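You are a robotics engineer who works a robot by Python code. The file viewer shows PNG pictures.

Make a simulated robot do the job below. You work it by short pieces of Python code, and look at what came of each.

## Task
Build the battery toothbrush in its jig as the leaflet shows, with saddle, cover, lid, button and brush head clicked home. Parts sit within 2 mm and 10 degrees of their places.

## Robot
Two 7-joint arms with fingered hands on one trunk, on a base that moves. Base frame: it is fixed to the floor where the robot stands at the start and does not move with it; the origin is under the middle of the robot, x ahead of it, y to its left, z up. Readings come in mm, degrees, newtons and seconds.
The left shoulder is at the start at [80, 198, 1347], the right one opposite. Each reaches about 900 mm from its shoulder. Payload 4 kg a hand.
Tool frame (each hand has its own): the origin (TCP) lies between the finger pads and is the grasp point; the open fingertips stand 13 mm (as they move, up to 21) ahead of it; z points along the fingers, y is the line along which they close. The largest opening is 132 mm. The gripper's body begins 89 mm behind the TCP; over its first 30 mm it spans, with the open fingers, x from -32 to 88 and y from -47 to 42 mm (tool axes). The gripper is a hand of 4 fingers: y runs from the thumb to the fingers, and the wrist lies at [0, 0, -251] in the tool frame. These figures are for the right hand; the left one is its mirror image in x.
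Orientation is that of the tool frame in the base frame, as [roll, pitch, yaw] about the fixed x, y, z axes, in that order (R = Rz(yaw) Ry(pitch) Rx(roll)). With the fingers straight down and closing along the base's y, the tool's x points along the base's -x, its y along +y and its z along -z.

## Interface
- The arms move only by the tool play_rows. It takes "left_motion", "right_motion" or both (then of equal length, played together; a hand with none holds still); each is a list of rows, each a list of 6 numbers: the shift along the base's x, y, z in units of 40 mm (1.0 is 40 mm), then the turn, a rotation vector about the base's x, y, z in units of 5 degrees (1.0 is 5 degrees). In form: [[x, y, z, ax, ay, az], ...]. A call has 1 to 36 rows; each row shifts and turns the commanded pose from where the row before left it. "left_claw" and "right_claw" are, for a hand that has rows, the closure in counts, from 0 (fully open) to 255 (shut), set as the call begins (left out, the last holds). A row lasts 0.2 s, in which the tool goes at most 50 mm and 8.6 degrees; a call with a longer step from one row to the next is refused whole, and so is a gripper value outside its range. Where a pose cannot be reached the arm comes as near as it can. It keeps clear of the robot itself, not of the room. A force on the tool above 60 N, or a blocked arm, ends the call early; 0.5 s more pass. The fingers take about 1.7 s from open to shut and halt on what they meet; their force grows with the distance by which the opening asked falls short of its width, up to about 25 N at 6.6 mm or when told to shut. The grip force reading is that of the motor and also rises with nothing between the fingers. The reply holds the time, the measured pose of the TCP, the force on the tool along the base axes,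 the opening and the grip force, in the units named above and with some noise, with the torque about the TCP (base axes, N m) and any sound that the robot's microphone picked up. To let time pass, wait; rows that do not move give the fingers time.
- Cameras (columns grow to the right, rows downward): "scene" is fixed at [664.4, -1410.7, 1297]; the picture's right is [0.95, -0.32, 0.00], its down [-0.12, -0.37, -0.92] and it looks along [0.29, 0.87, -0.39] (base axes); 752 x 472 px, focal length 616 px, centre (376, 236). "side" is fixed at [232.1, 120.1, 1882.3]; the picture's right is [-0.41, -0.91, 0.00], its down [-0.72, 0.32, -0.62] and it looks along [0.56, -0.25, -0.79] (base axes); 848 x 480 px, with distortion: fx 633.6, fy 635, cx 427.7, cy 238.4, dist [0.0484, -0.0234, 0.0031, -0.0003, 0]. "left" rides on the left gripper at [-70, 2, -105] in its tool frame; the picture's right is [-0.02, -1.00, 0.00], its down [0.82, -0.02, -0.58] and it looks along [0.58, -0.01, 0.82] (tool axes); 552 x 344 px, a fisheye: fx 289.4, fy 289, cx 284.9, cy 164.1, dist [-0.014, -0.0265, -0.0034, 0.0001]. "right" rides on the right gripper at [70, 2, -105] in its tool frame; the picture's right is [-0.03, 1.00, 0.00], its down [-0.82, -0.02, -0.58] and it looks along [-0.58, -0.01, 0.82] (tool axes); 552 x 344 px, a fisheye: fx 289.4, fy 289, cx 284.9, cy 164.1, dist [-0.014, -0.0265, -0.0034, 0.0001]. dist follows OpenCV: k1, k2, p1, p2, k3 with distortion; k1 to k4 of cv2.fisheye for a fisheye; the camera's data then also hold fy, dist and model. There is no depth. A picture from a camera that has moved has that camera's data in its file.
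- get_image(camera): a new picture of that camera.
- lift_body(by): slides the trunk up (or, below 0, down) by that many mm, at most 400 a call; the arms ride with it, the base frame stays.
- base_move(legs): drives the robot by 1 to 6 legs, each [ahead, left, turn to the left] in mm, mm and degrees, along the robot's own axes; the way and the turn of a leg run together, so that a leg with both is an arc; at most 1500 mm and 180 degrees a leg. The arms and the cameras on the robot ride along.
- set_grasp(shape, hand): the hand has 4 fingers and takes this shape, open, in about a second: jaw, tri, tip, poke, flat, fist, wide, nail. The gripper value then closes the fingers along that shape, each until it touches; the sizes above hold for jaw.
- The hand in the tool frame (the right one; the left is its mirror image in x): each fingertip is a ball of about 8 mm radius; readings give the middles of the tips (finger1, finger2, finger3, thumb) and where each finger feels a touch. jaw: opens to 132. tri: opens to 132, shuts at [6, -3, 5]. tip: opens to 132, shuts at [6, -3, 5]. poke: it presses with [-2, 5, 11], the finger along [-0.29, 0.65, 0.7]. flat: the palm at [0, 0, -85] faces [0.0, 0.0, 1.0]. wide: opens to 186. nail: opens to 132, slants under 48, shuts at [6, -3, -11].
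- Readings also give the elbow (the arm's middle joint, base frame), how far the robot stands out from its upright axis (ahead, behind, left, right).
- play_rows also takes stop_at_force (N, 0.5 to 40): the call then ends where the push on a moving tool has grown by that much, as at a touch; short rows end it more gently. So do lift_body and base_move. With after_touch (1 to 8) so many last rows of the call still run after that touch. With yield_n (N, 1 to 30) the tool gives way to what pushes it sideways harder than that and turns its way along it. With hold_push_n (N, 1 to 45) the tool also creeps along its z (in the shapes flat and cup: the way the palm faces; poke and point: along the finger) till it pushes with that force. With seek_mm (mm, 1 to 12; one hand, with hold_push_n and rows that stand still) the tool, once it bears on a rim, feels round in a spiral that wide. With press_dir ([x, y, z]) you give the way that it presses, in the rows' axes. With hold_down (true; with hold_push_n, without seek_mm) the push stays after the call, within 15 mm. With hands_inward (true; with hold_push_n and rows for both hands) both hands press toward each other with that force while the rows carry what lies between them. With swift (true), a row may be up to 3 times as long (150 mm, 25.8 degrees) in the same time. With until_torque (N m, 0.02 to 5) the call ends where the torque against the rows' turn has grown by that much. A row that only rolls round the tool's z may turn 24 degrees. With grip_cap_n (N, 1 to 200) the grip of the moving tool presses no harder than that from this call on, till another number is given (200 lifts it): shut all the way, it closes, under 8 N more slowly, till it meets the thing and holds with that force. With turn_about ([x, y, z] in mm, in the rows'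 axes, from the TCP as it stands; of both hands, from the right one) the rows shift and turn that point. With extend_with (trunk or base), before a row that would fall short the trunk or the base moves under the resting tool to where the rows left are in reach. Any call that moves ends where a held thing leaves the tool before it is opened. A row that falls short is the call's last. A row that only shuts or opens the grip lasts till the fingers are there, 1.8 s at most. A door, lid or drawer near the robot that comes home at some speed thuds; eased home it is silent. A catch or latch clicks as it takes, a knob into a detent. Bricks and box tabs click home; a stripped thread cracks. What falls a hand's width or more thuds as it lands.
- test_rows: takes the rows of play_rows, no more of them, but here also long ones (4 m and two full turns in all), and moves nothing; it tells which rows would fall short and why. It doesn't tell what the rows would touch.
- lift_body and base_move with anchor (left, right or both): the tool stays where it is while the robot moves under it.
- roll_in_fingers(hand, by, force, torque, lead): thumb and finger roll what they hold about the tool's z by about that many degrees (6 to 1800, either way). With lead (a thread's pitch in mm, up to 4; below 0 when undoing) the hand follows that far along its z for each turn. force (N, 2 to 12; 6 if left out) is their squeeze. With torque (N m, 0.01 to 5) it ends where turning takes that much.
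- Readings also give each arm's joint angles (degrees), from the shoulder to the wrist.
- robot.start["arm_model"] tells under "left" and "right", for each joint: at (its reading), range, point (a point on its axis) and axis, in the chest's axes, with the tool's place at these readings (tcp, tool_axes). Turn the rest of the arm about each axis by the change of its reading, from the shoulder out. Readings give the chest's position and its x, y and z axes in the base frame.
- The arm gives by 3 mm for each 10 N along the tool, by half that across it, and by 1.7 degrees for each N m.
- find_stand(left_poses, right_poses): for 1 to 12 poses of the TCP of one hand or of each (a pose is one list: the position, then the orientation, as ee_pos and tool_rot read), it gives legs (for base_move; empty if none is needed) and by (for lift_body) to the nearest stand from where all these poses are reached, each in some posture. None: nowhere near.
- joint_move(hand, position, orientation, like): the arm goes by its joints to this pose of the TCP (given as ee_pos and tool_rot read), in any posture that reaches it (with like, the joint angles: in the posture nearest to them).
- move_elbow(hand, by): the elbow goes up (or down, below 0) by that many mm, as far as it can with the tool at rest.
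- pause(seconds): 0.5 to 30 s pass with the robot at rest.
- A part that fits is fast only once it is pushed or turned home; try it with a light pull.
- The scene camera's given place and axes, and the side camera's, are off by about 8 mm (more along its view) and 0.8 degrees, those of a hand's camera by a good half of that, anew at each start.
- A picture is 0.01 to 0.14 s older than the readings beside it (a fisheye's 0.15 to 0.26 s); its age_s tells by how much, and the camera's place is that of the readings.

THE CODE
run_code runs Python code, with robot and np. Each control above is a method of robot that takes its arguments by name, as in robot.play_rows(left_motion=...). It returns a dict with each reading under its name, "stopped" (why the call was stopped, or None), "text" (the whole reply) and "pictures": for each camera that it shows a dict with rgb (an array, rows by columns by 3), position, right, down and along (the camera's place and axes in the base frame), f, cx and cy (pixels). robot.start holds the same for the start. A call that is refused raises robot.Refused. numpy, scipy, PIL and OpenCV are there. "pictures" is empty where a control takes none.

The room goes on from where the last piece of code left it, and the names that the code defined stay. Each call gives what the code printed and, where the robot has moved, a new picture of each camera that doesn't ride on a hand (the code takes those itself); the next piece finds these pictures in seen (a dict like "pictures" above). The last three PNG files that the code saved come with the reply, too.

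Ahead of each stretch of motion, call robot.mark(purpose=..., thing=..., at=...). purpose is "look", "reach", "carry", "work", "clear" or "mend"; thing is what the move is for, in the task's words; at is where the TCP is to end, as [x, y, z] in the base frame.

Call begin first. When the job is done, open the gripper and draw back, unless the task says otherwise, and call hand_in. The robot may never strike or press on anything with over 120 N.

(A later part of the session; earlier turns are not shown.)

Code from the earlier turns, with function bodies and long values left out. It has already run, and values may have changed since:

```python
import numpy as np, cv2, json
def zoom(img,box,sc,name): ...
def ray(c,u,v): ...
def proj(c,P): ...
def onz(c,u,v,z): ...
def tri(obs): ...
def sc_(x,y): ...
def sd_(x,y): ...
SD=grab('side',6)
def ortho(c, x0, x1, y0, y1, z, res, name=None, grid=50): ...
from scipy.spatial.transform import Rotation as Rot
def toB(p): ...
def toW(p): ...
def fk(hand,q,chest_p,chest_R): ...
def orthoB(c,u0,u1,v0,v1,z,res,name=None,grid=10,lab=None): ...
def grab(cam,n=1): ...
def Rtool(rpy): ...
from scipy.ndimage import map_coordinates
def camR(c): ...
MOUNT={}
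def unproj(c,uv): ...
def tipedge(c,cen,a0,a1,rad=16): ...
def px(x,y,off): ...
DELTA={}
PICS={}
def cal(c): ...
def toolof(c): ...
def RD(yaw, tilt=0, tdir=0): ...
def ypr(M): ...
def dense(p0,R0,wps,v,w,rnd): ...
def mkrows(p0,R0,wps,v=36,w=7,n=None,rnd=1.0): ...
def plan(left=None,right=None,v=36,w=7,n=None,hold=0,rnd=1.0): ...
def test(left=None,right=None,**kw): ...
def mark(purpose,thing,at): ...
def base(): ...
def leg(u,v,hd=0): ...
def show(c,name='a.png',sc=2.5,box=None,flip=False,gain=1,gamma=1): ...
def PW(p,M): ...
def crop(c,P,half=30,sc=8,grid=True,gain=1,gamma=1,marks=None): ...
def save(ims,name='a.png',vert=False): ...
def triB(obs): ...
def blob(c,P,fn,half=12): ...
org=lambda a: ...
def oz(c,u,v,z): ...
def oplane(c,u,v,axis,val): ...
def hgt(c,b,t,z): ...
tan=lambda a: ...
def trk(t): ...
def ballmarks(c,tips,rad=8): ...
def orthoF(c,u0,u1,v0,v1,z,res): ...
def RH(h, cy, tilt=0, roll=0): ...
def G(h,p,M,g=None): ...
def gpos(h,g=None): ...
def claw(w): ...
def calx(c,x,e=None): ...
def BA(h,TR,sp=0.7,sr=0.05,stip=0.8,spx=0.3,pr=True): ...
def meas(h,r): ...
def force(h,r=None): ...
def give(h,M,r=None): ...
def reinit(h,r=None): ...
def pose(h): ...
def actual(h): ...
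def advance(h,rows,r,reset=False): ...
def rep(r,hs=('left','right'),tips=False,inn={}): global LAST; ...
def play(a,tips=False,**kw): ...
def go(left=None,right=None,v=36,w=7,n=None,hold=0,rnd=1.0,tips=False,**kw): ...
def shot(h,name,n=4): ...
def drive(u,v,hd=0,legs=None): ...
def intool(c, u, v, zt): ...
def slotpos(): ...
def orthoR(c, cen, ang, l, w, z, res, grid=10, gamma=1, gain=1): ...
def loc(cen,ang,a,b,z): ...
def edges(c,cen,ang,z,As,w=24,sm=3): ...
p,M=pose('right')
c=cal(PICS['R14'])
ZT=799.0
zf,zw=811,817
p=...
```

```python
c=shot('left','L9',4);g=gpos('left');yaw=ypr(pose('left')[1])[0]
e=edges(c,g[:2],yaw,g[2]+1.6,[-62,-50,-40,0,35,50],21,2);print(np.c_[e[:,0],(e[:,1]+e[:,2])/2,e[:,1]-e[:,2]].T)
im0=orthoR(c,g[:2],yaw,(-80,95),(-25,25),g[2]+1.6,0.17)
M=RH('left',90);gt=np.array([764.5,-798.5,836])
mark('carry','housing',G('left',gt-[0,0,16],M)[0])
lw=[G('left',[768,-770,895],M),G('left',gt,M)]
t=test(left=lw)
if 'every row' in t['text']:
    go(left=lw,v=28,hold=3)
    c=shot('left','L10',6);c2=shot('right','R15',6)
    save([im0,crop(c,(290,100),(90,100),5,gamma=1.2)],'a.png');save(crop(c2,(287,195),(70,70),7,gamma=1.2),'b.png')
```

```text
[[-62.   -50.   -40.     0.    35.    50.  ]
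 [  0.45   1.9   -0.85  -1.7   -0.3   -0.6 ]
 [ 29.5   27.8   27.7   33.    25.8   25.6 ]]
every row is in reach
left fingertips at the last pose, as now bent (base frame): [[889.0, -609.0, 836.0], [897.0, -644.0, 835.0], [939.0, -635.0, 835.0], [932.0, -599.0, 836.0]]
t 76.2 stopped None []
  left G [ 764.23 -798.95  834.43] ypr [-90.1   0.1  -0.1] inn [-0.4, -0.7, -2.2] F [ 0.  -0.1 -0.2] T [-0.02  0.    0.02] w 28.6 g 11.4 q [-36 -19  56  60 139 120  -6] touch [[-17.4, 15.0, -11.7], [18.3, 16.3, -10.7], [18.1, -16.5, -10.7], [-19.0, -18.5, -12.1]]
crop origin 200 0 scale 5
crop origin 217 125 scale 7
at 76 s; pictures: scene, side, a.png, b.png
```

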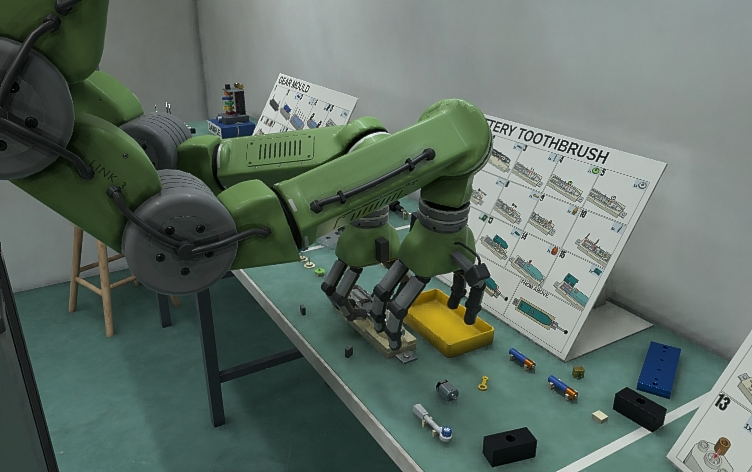

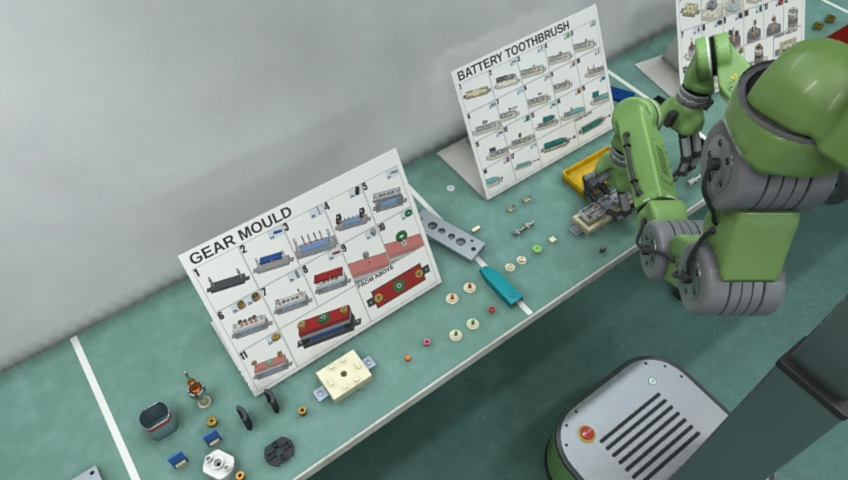

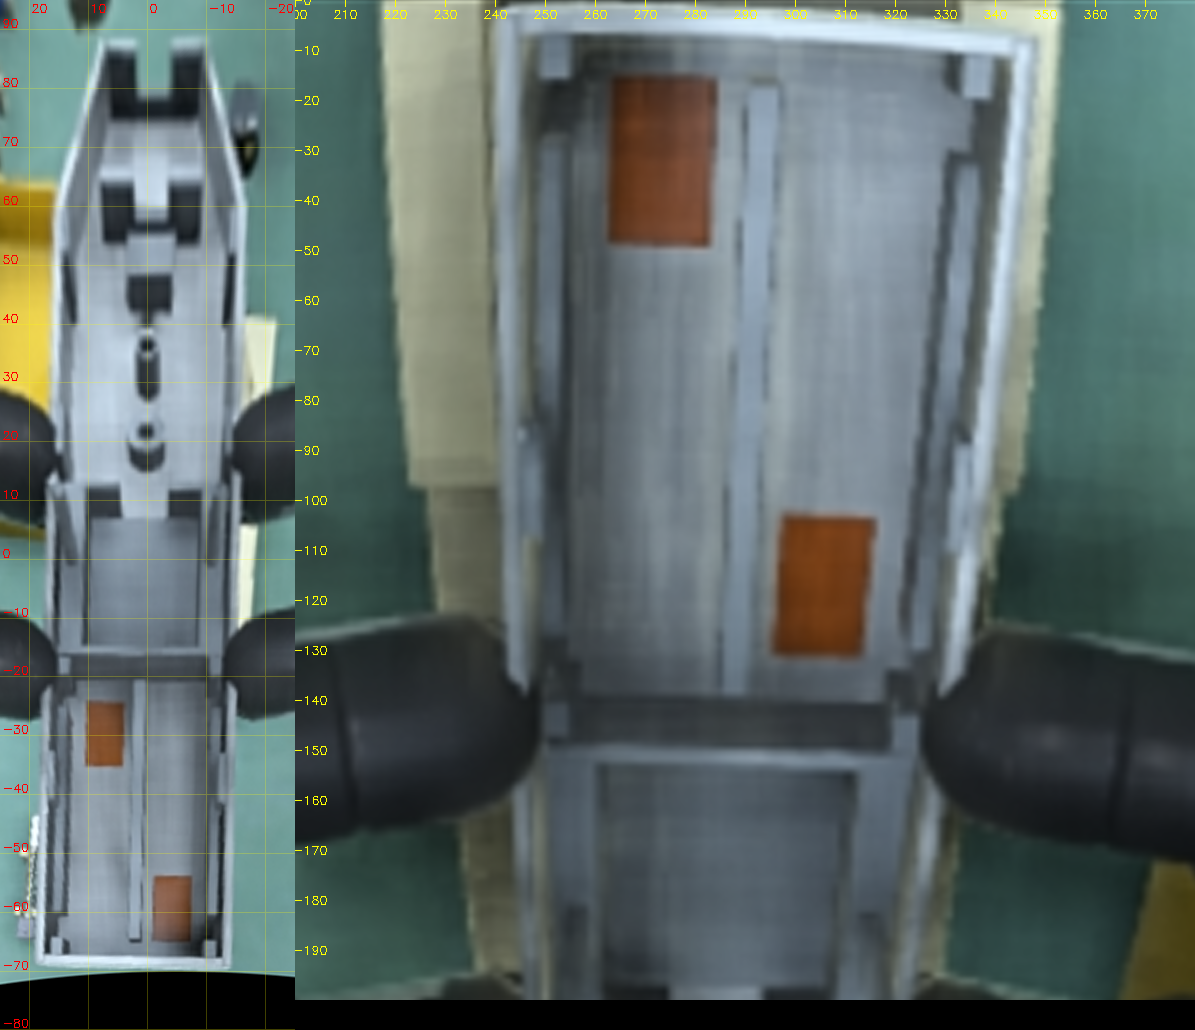

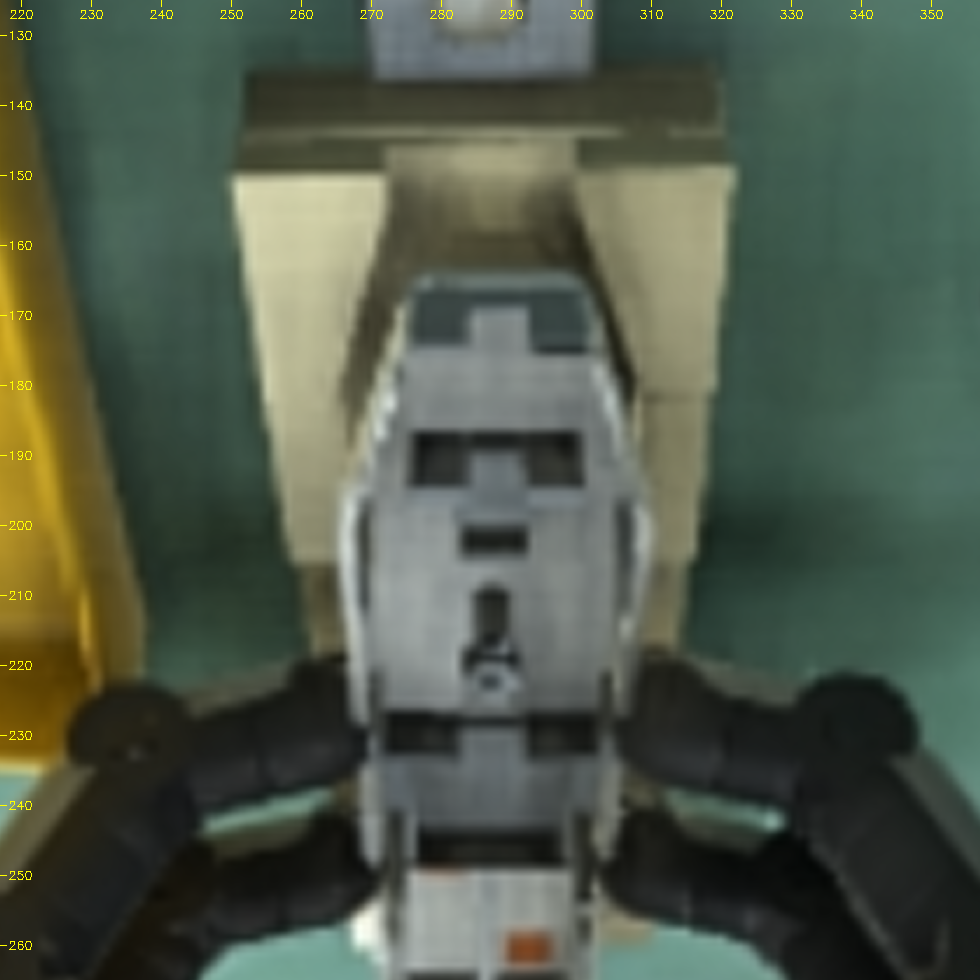

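```python
cl=cal(PICS['L10']);cr=cal(PICS['R15']);zr=gpos('left')[2]+1.6
def sub(c,x,y,dx,dy,ch,L=4,sign=0):
    # strongest edge near (x,y) along (dx,dy), averaged across 3 px
    t=np.arange(-L,L,0.05);pr=0
    for k in(-1,0,1): pr=pr+map_coordinates(ch,[y+t*dy+k*dx,x+t*dx+k*dy],order=3)
    d=np.gradient(pr);d=d*sign if sign else np.abs(d);i=np.argmax(d);return x+t[i]*dx,y+t[i]*dy
def pair(c,a,b,z,ch,s1,s2,L=3):
    A=oz(c,*sub(c,*a,1,0,ch,L,s1),z);B=oz(c,*sub(c,*b,1,0,ch,L,s2),z);return ((A+B)/2)[:2].round(2),round(abs(A[0]-B[0]),2)
R_=cl['rgbf'][...,0];BL=cl['rgbf'][...,2]-cl['rgbf'][...,0]
print('L jig',pair(cl,(217.7,15),(353,15),816.7,R_,1,-1),pair(cl,(222.5,90),(346,90),816.7,R_,1,-1))
print('L hou',pair(cl,(240.5,15),(348,15),zr,BL,1,-1),pair(cl,(241,85),(340.5,85),zr,BL,1,-1))
print('L hou back',oz(cl,*sub(cl,325,5.5,0,1,BL,3,1),zr),'jig back wall end',oz(cl,*sub(cl,231,97,0,1,R_,3,-1),816.7),oz(cl,*sub(cl,342.5,97,0,1,R_,3,-1),816.7))
R_=cr['rgbf'][...,0];BL=cr['rgbf'][...,2]-cr['rgbf'][...,0]
print('R jig',pair(cr,(250.5,153),(321.7,153),816.7,R_,1,-1),pair(cr,(257.5,202),(316.7,202),816.7,R_,1,-1),'front',oz(cr,*sub(cr,262,149.5,0,1,R_,3,1),816.7))
print('R hou',pair(cr,(265.5,202),(310,202),zr,BL,1,-1),pair(cr,(274,176),(302.5,176),zr,BL,1,-1,2),'nose top',oz(cr,279,175,zr),'nose bottom',oz(cr,288,164,zr-10))
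save([orthoR(cl,(764,-800),-90,(-80,95),(-30,30),z,0.17,gamma=1.1) for z in (816.7,zr)]+[orthoR(cr,(764,-800),-90,(-80,95),(-30,30),z,0.17,gamma=1.1) for z in (816.7,zr)])
```

```text
L jig (array([ 763.7 , -734.48]), np.float64(50.36)) (array([ 763.93, -765.66]), np.float64(50.25))
L hou (array([ 766.48, -733.18]), np.float64(33.07)) (array([ 765.94, -756.94]), np.float64(33.14))
L hou back [ 775.61 -729.67  836.03] jig back wall end [ 742.2  -769.35  816.7 ] [ 788.12 -769.22  816.7 ]
R jig (array([ 765.06, -887.52]), np.float64(50.24)) (array([ 764.79, -830.11]), np.float64(50.66)) front [ 781.64 -890.96  816.7 ]
R hou (array([ 764.07, -855.52]), np.float64(33.66)) (array([ 763.29, -884.33]), np.float64(19.42)) nose top [ 769.54 -885.44  836.03] nose bottom [ 763.47 -885.72  826.03]
at 76 s; pictures: a.png
```

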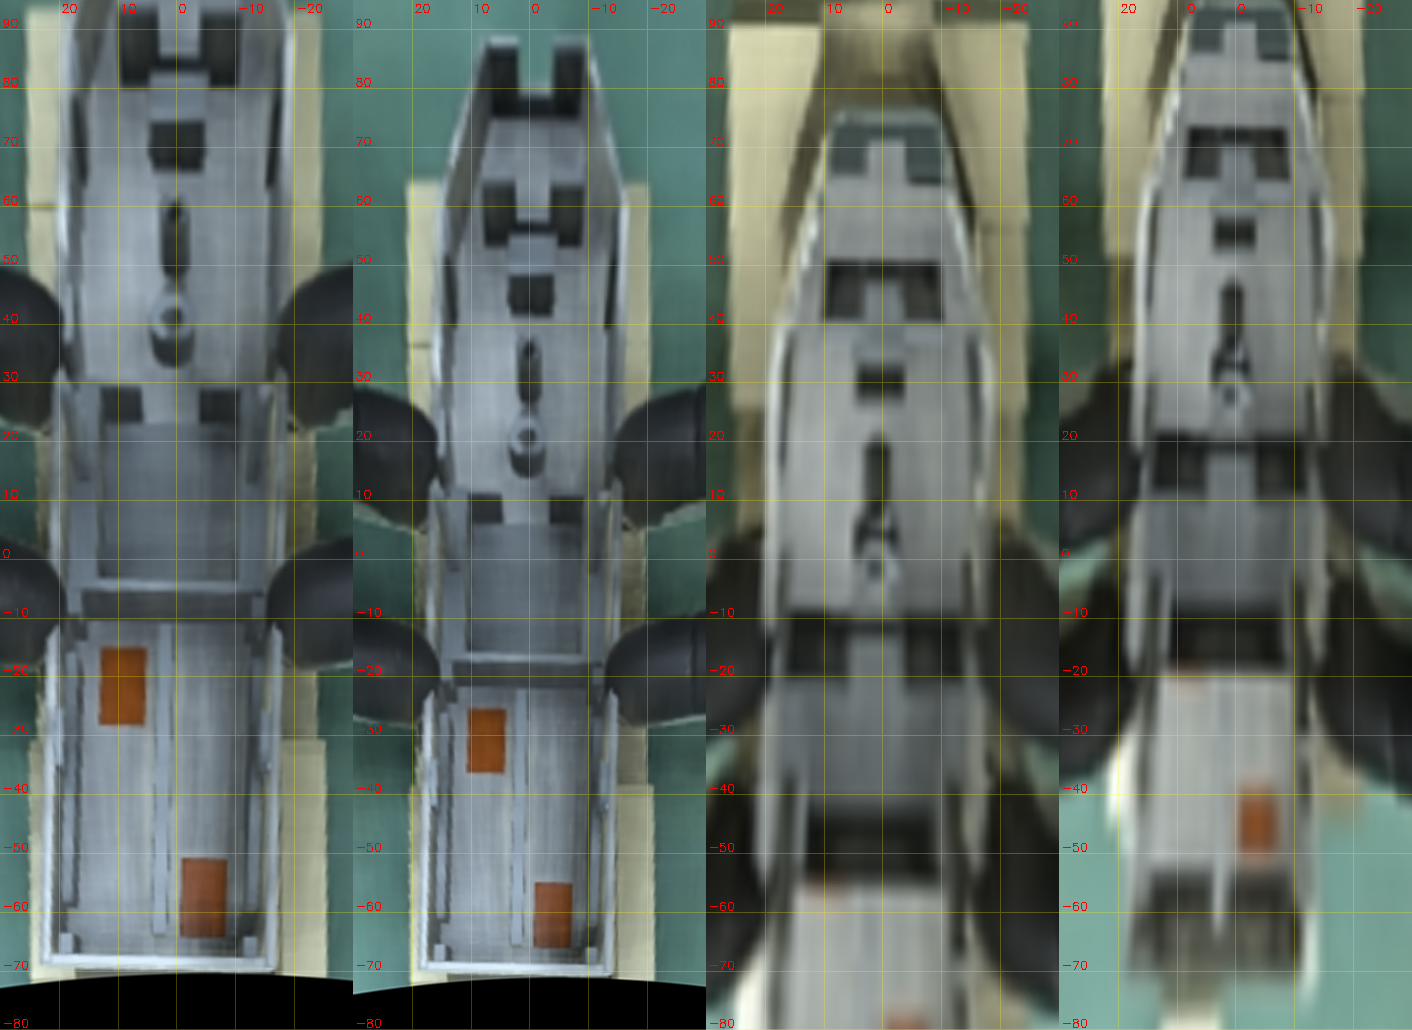

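```python
g=gpos('left');M=Rot.from_euler('z',1.72,degrees=True).as_matrix()@pose('left')[1];gt=g+[-0.82,-0.5,0]
go(left=[G('left',[*gt[:2],828.5],M)],v=6,n=2)
go(left=[G('left',[*gt[:2],817.0],M)],v=1.8,stop_at_force=3)
c=shot('left','L11',4);c2=shot('right','R16',4)
save([crop(c,(290,100),(80,100),4,gamma=1.1),crop(c2,(287,185),(55,57),7,gamma=1.1)])
```

```text
t 77.2 stopped None []
  left G [ 763.56 -799.67  828.79] ypr [-88.4   0.   -0. ] inn [0.3, -0.5, 0.7] F [-0.4 -0.  -0.5] T [ 0.02 -0.01 -0.04] w 28.6 g 11.6 q [-36 -18  55  60 139 120  -4] touch [[-18.7, 15.3, -10.3], [19.0, 15.7, -11.4], [18.0, -16.3, -11.4], [-18.7, -17.8, -13.0]]
t 79.6 stopped stopped in row 9 (left hand): the force on the tool changed by as much as was asked; the commanded pose now lies on the row's line, as far along as the tool got ["stopped in row 9 (left hand): the force on the tool changed by as much as was asked; the commanded pose now lies on the row's line, as far along as the tool got"]
  left G [ 763.83 -800.26  820.08] ypr [-88.4  -0.   -0. ] inn ([0.4, -0.8, 3.1], 'reset') F [ 0.1 -0.2  0.7] T [-0.06  0.   -0.01] w 28.7 g 12.3 q [-36 -18  54  60 140 118  -3] touch [[-18.6, 15.2, -12.3], [19.0, 15.4, -11.5], [18.0, -17.4, -11.8], [-19.0, -18.2, -12.4]]
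crop origin 210 0 scale 4
crop origin 232 128 scale 7
at 80 s; pictures: scene, side, a.png
```

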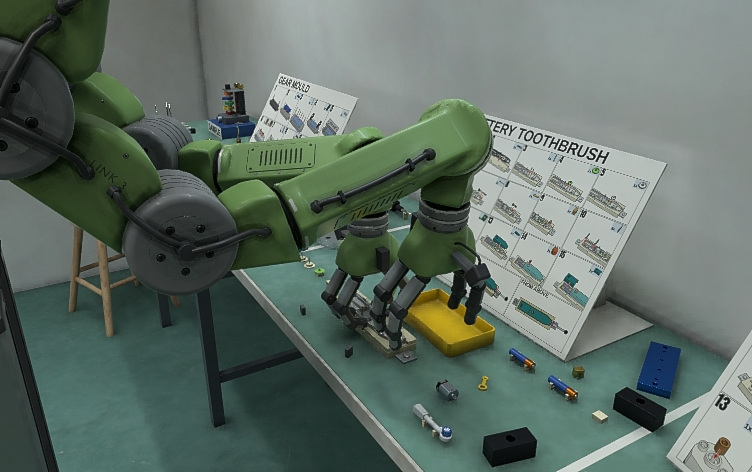

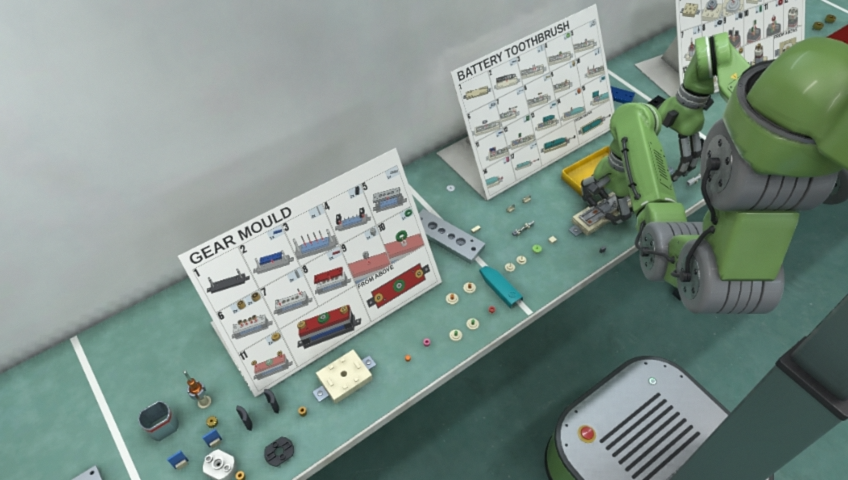

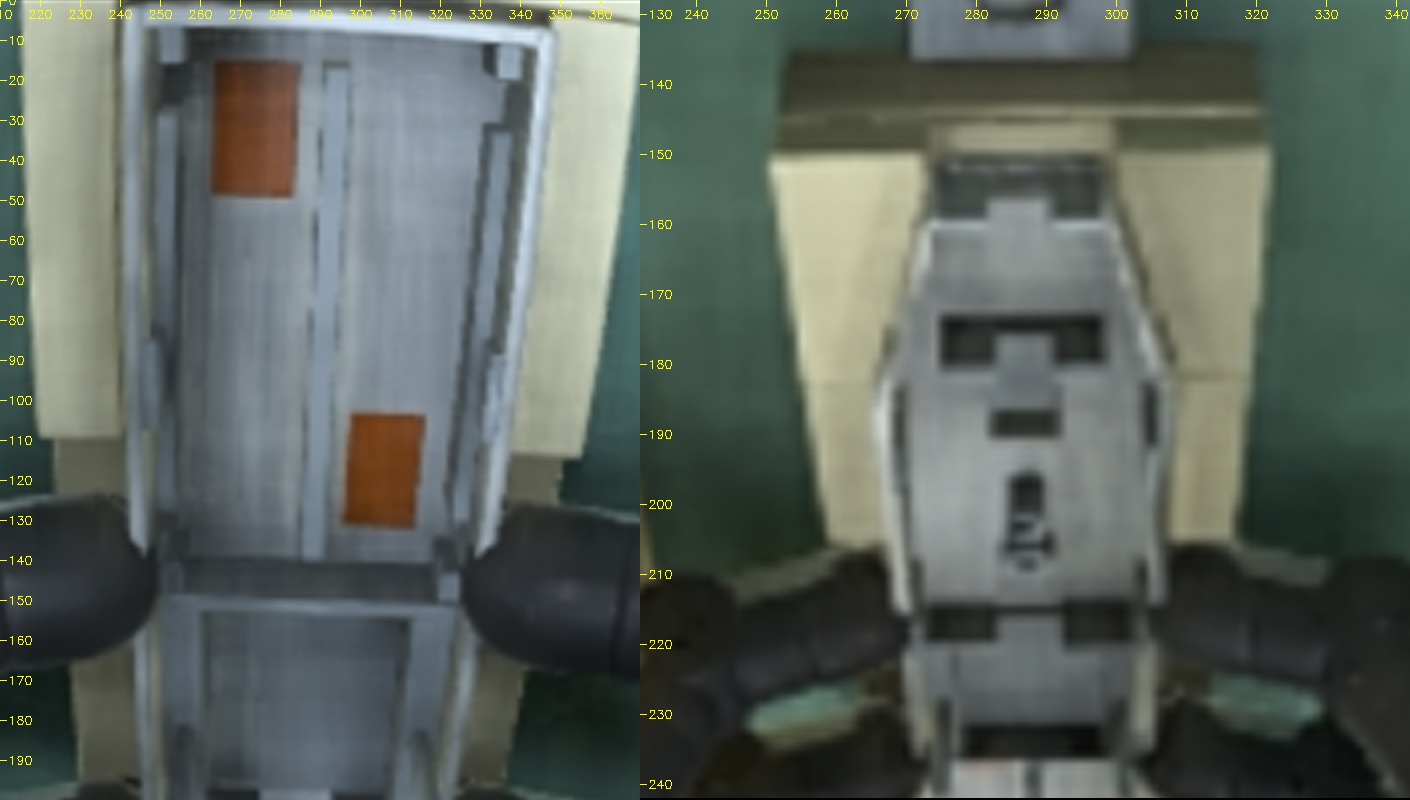

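```python
p,M=pose('left')
go(left=[(p-[0,0,1.2],M)],n=2)
mark('clear','housing',p+[0,0,50])
go(left=[(None,None)],left_claw=claw(42),hold=1)
LS=np.array([0.498,0,0.867]);LN=np.array([-0.867,0,0.498]);L0=np.array([946.,-609,800])
def camtool(h):
    p0,R0=MOUNT[h];return p0+R0@DELTA[h][:3]
def readpose(h,v,sv,d):
    M=RH(h,180,25);C=L0+LS*sv+LN*d;C[1]=v;return C-M@camtool(h),M
go(left=[(p+[0,0,45],M)],v=24,hold=2)
c=shot('left','L12',6);c2=shot('right','R17',6)
mark('look','leaflet',readpose('left',-698,85,168)[0])
lw=[([800,-750,895],RH('left',130,10)),readpose('left',-698,85,168)];rw=[([830,-945,905],RH('right',225,15)),readpose('right',-940,85,160)]
print(lw[-1][0],rw[-1][0])
t=test(left=lw,right=rw)
if 'every row' in t['text']:
    go(left=lw,right=rw,left_claw=0,right_claw=0,hold=3)
    a=shot('left','LF1',8);b=shot('right','RF1',8)
    save([show(a,sc=2,flip=True),show(b,sc=2,flip=True)],'a.png',True)
```

```text
t 80.2 stopped None []
  left G [ 763.83 -800.12  819.75] ypr [-88.4  -0.   -0. ] inn [-0.5, 0.5, -0.6] F [-0.   0.9  2.9] T [-0.03 -0.03  0.  ] w 28.9 g 12.2 q [-36 -18  54  60 140 118  -2] touch [[-18.3, 14.9, -12.1], [18.4, 16.6, -11.8], [18.5, -17.1, -11.6], [-19.0, -18.2, -12.5]]
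t 81.9 stopped None []
  left G [ 763.82 -800.23  819.74] ypr [-88.4  -0.   -0. ] inn [-0.2, 0.8, -0.7] F [-0.1  0.2  2.9] T [ 0.05 -0.04 -0.04] w 43.2 g 0.1 q [-36 -18  54  60 140 118  -2] touch [None, None, None, [-18.2, -24.1, -4.8]]
t 83.0 stopped None []
  left G [ 763.67 -800.13  865.37] ypr [-88.4  -0.   -0. ] inn [-0.3, 0.2, 0.5] F [-0.2  0.1  0.5] T [-0.01  0.   -0.04] w 41.7 g 0.1 q [-36 -21  61  61 136 126  -7] touch None
[ 952.84 -696.79  894.44] [ 950.77 -944.03  894.66]
every row is in reach
left fingertips at the last pose, as now bent (base frame): [[1062.0, -515.0, 895.0], [1094.0, -508.0, 911.0], [1082.0, -452.0, 911.0], [1050.0, -458.0, 895.0]]
right fingertips at the last pose, as now bent (base frame): [[1101.0, -673.0, 881.0], [1133.0, -666.0, 897.0], [1156.0, -778.0, 897.0], [1125.0, -786.0, 882.0]]
t 86.9 stopped None []
  left G [ 948.02 -697.06  902.86] ypr [ 0.2 25.  -0.1] inn [-0.2, -0.4, -2.0] F [ 0.2 -0.  -0.2] T [-0.02 -0.02  0.01] w 132.1 g 0.0 q [-17  -6  41  72 142 100  75] touch None
  right G [ 930.52 -944.27  895.98] ypr [-179.8   25.    -0.1] inn [1.0, -0.3, -1.4] F [0.4 0.1 0.2] T [0.02 0.02 0.02] w 132.0 g 0.1 q [ -4  -9  40  78 147 102  62] touch None
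at 87 s; pictures: scene, side, a.png
```

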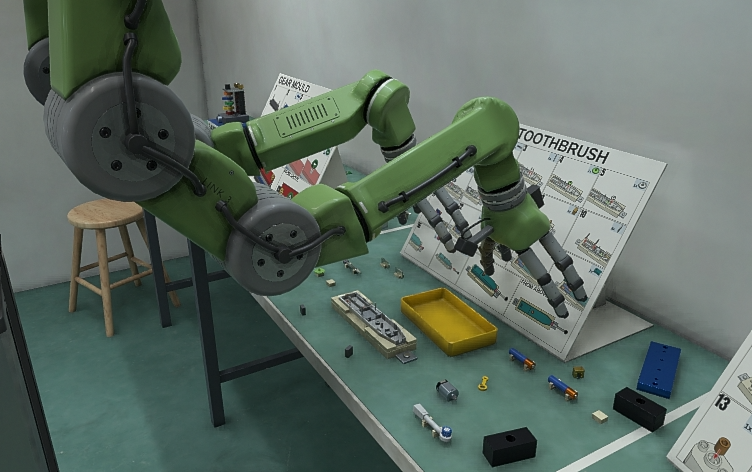

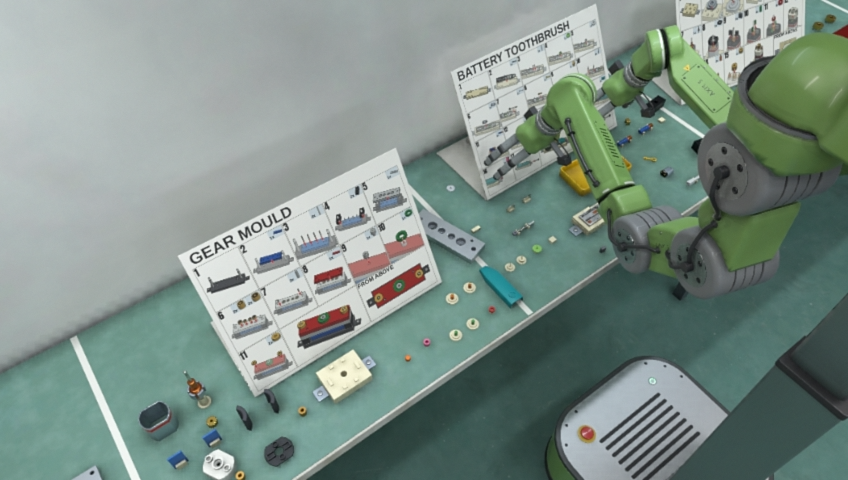

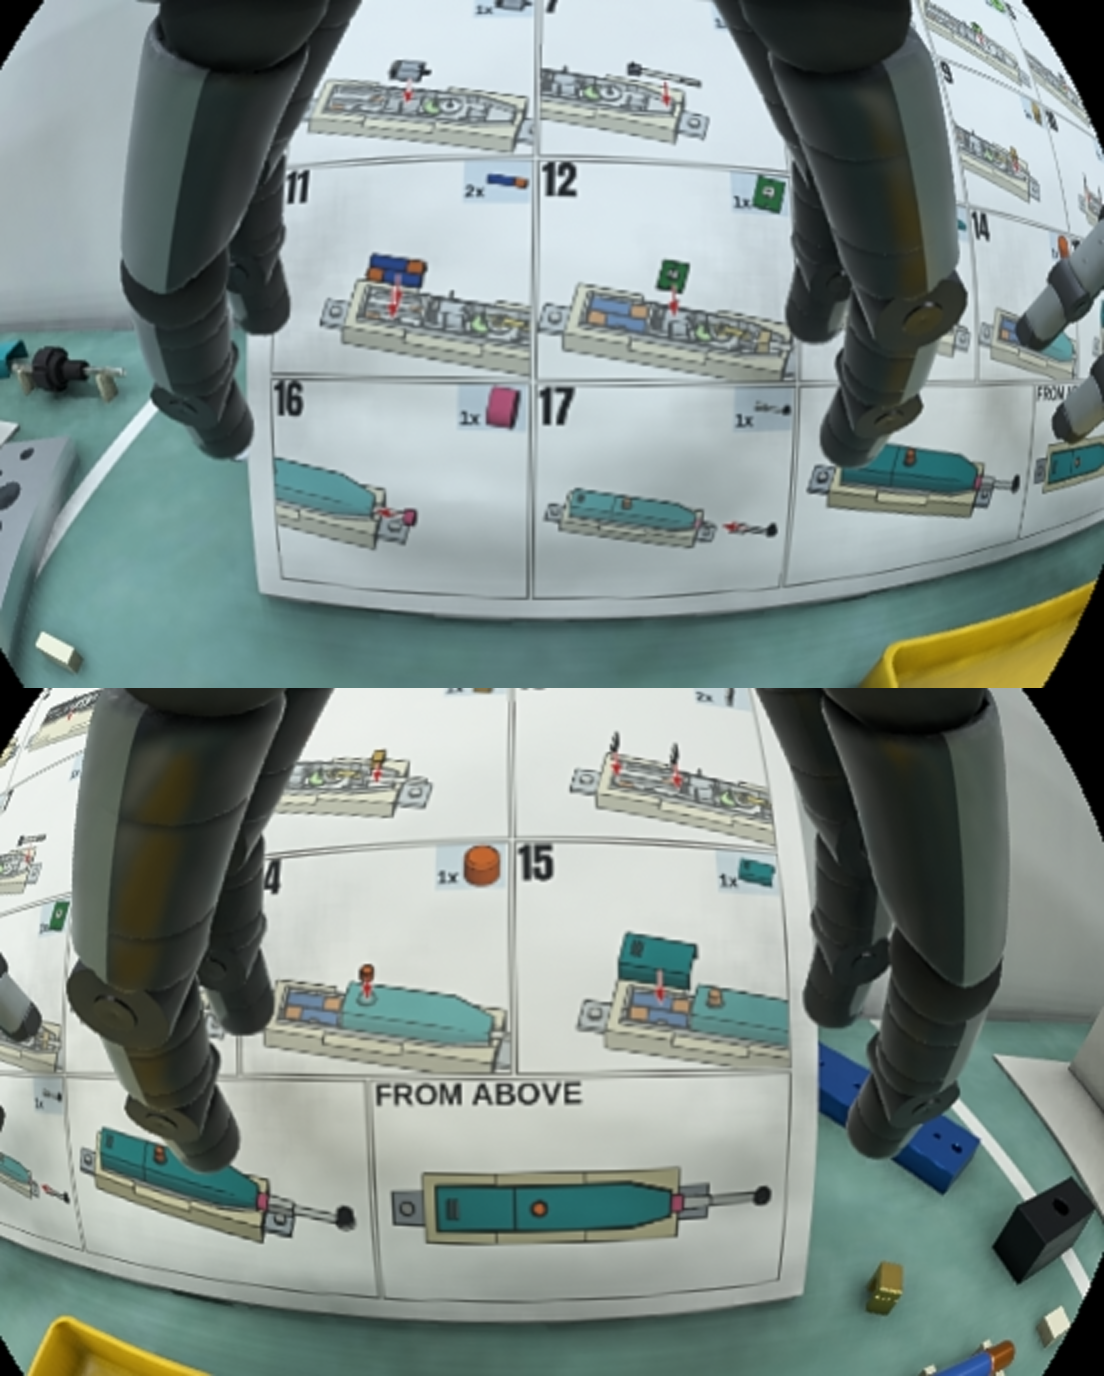

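```python
mark('look','leaflet',readpose('left',-730,185,166)[0])
lw=[readpose('left',-778,186,166)];rw=[readpose('right',-962,186,158)]
lw=[readpose('left',-760,186,166)];rw=[readpose('right',-945,186,158)]
t=test(left=lw,right=rw)
if 'every row' in t['text']:
    go(left=lw,right=rw,hold=3)
    a=shot('left','LF2',10);b=shot('right','RF2',10)
    save([show(a,sc=2,flip=True),show(b,sc=2,flip=True)],'a.png',True)
```

```text
every row is in reach
left fingertips at the last pose, as now bent (base frame): [[1142.0, -607.0, 969.0], [1174.0, -601.0, 984.0], [1143.0, -456.0, 985.0], [1112.0, -462.0, 968.0]]
right fingertips at the last pose, as now bent (base frame): [[1149.0, -651.0, 969.0], [1181.0, -644.0, 984.0], [1211.0, -789.0, 984.0], [1179.0, -796.0, 969.0]]
t 88.8 stopped None []
  left G [1000.14 -758.77  990.42] ypr [-0.  25.1  0.3] inn [-0.1, 0.1, -1.0] F [-0.1  0.2  0.2] T [-0.   -0.01  0.  ] w 132.1 g 0.0 q [-23  11  44  60 134 112  74] touch None
  right G [ 981.58 -949.54  984.13] ypr [179.8  24.9  -0.1] inn [-0.5, -1.2, 1.0] F [-0.1 -0.4  0.1] T [-0.01  0.01 -0.01] w 132.0 g 0.1 q [ -3   3  46  70 140 116  54] touch None
at 89 s; pictures: scene, side, a.png
```

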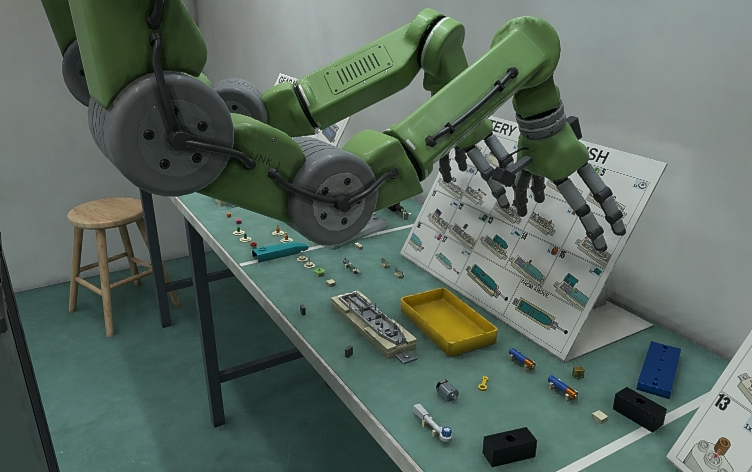

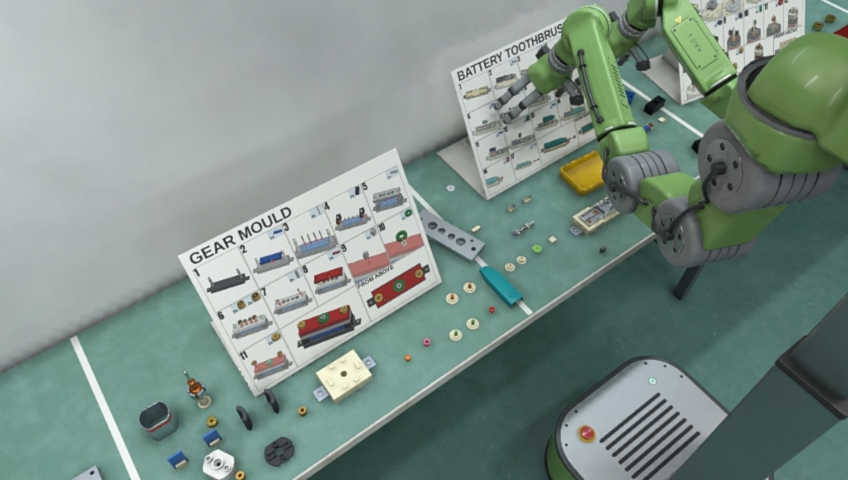

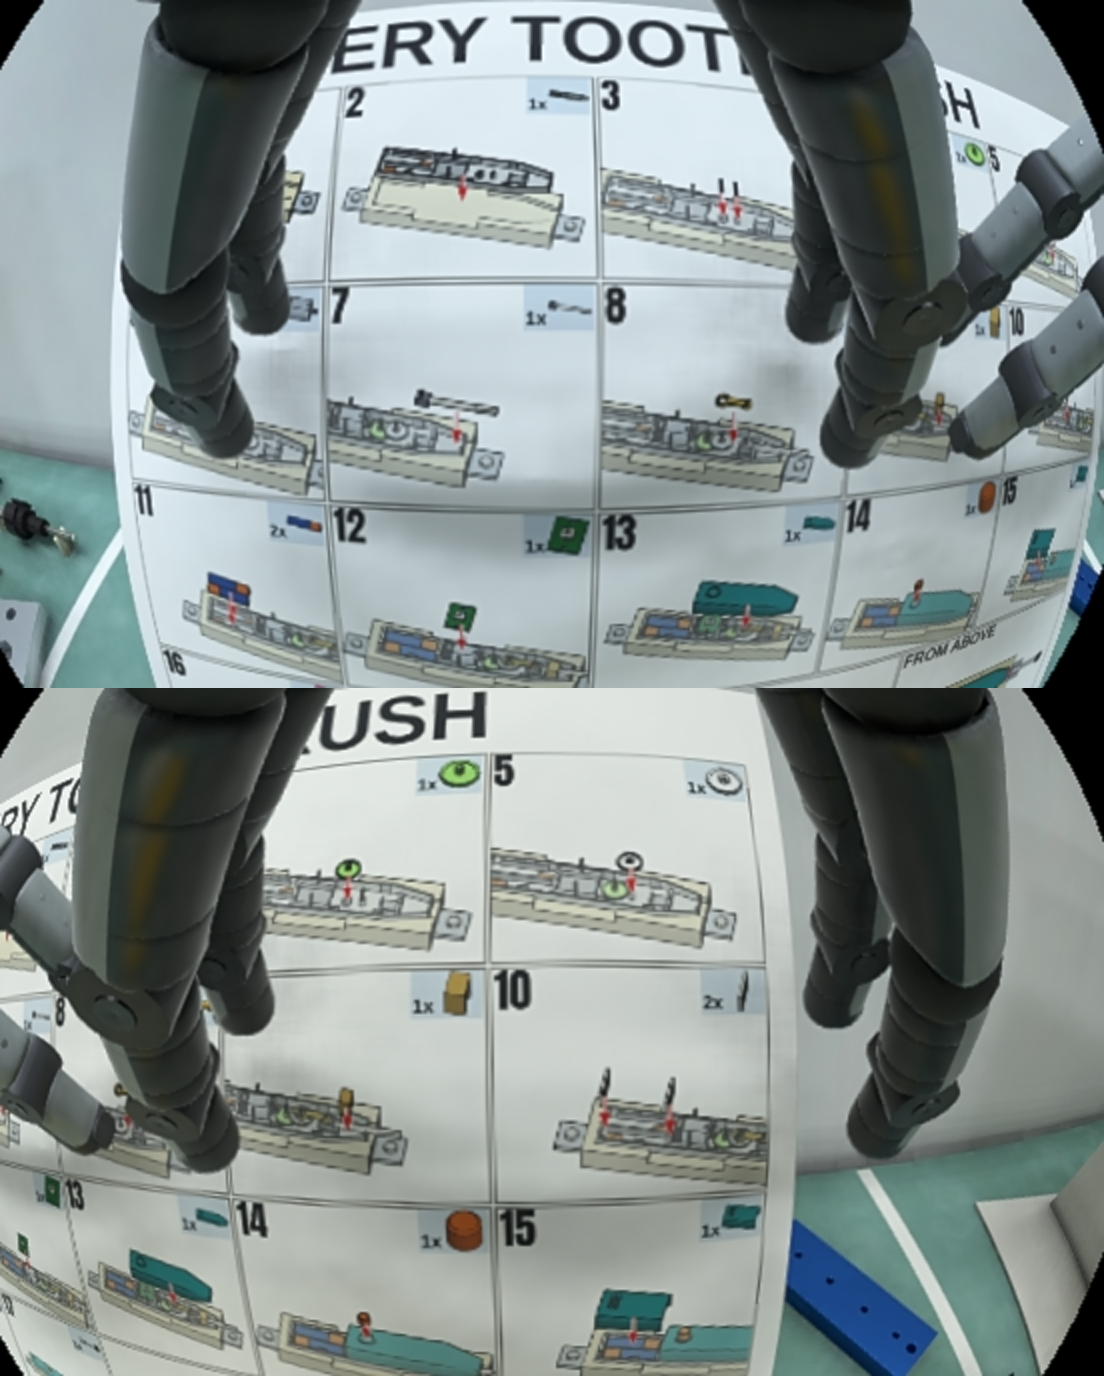

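```python
def fcrop(k,x,y,hx,hy,sc):
    # x,y in the flipped 2x picture
    c=PICS[k];u=551.25-x/2;v=343.25-y/2
    xs=u+hx-np.arange(2*hx*sc)/sc;ys=v+hy-np.arange(2*hy*sc)/sc;X,Y=np.meshgrid(xs,ys)
    f=c['rgbf'];f=f+0.6*(f-cv2.GaussianBlur(f,(0,0),0.9))
    return np.clip(cv2.remap(f,X.astype(np.float32),Y.astype(np.float32),cv2.INTER_LANCZOS4),0,255).astype(np.uint8)
save([np.hstack([fcrop('LF2',720,210,40,26,9),fcrop('RF2',350,205,40,26,9)]),np.hstack([fcrop('RF2',625,200,40,26,9),fcrop('LF1',425,100,40,26,9)]),np.hstack([fcrop('LF2',425,428,40,26,9),fcrop('LF2',720,428,40,26,9)])],'a.png',True)
save([np.hstack([fcrop('RF2',315,435,40,26,9),fcrop('RF2',660,425,40,26,9)]),np.hstack([fcrop('RF1',350,95,40,26,9),fcrop('RF1',665,85,40,26,9)]),np.hstack([fcrop('LF1',420,298,40,26,9),fcrop('LF1',665,305,40,26,9)])],'b.png',True)
save([np.hstack([fcrop('LF1',370,505,40,20,9),fcrop('LF1',715,520,40,20,9)]),np.hstack([fcrop('RF1',715,512,40,20,9),fcrop('RF1',285,515,40,20,9)]),np.hstack([fcrop(*a,20,16,9) for a in [('RF2',455,88),('RF2',720,92),('LF2',565,308),('RF2',455,305)]]),np.hstack([fcrop(*a,20,16,9) for a in [('RF2',740,305),('LF2',565,535),('LF1',500,408),('LF1',770,408)]])],'c.png',True)
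```

```text
at 89 s; pictures: a.png, b.png, c.png
```

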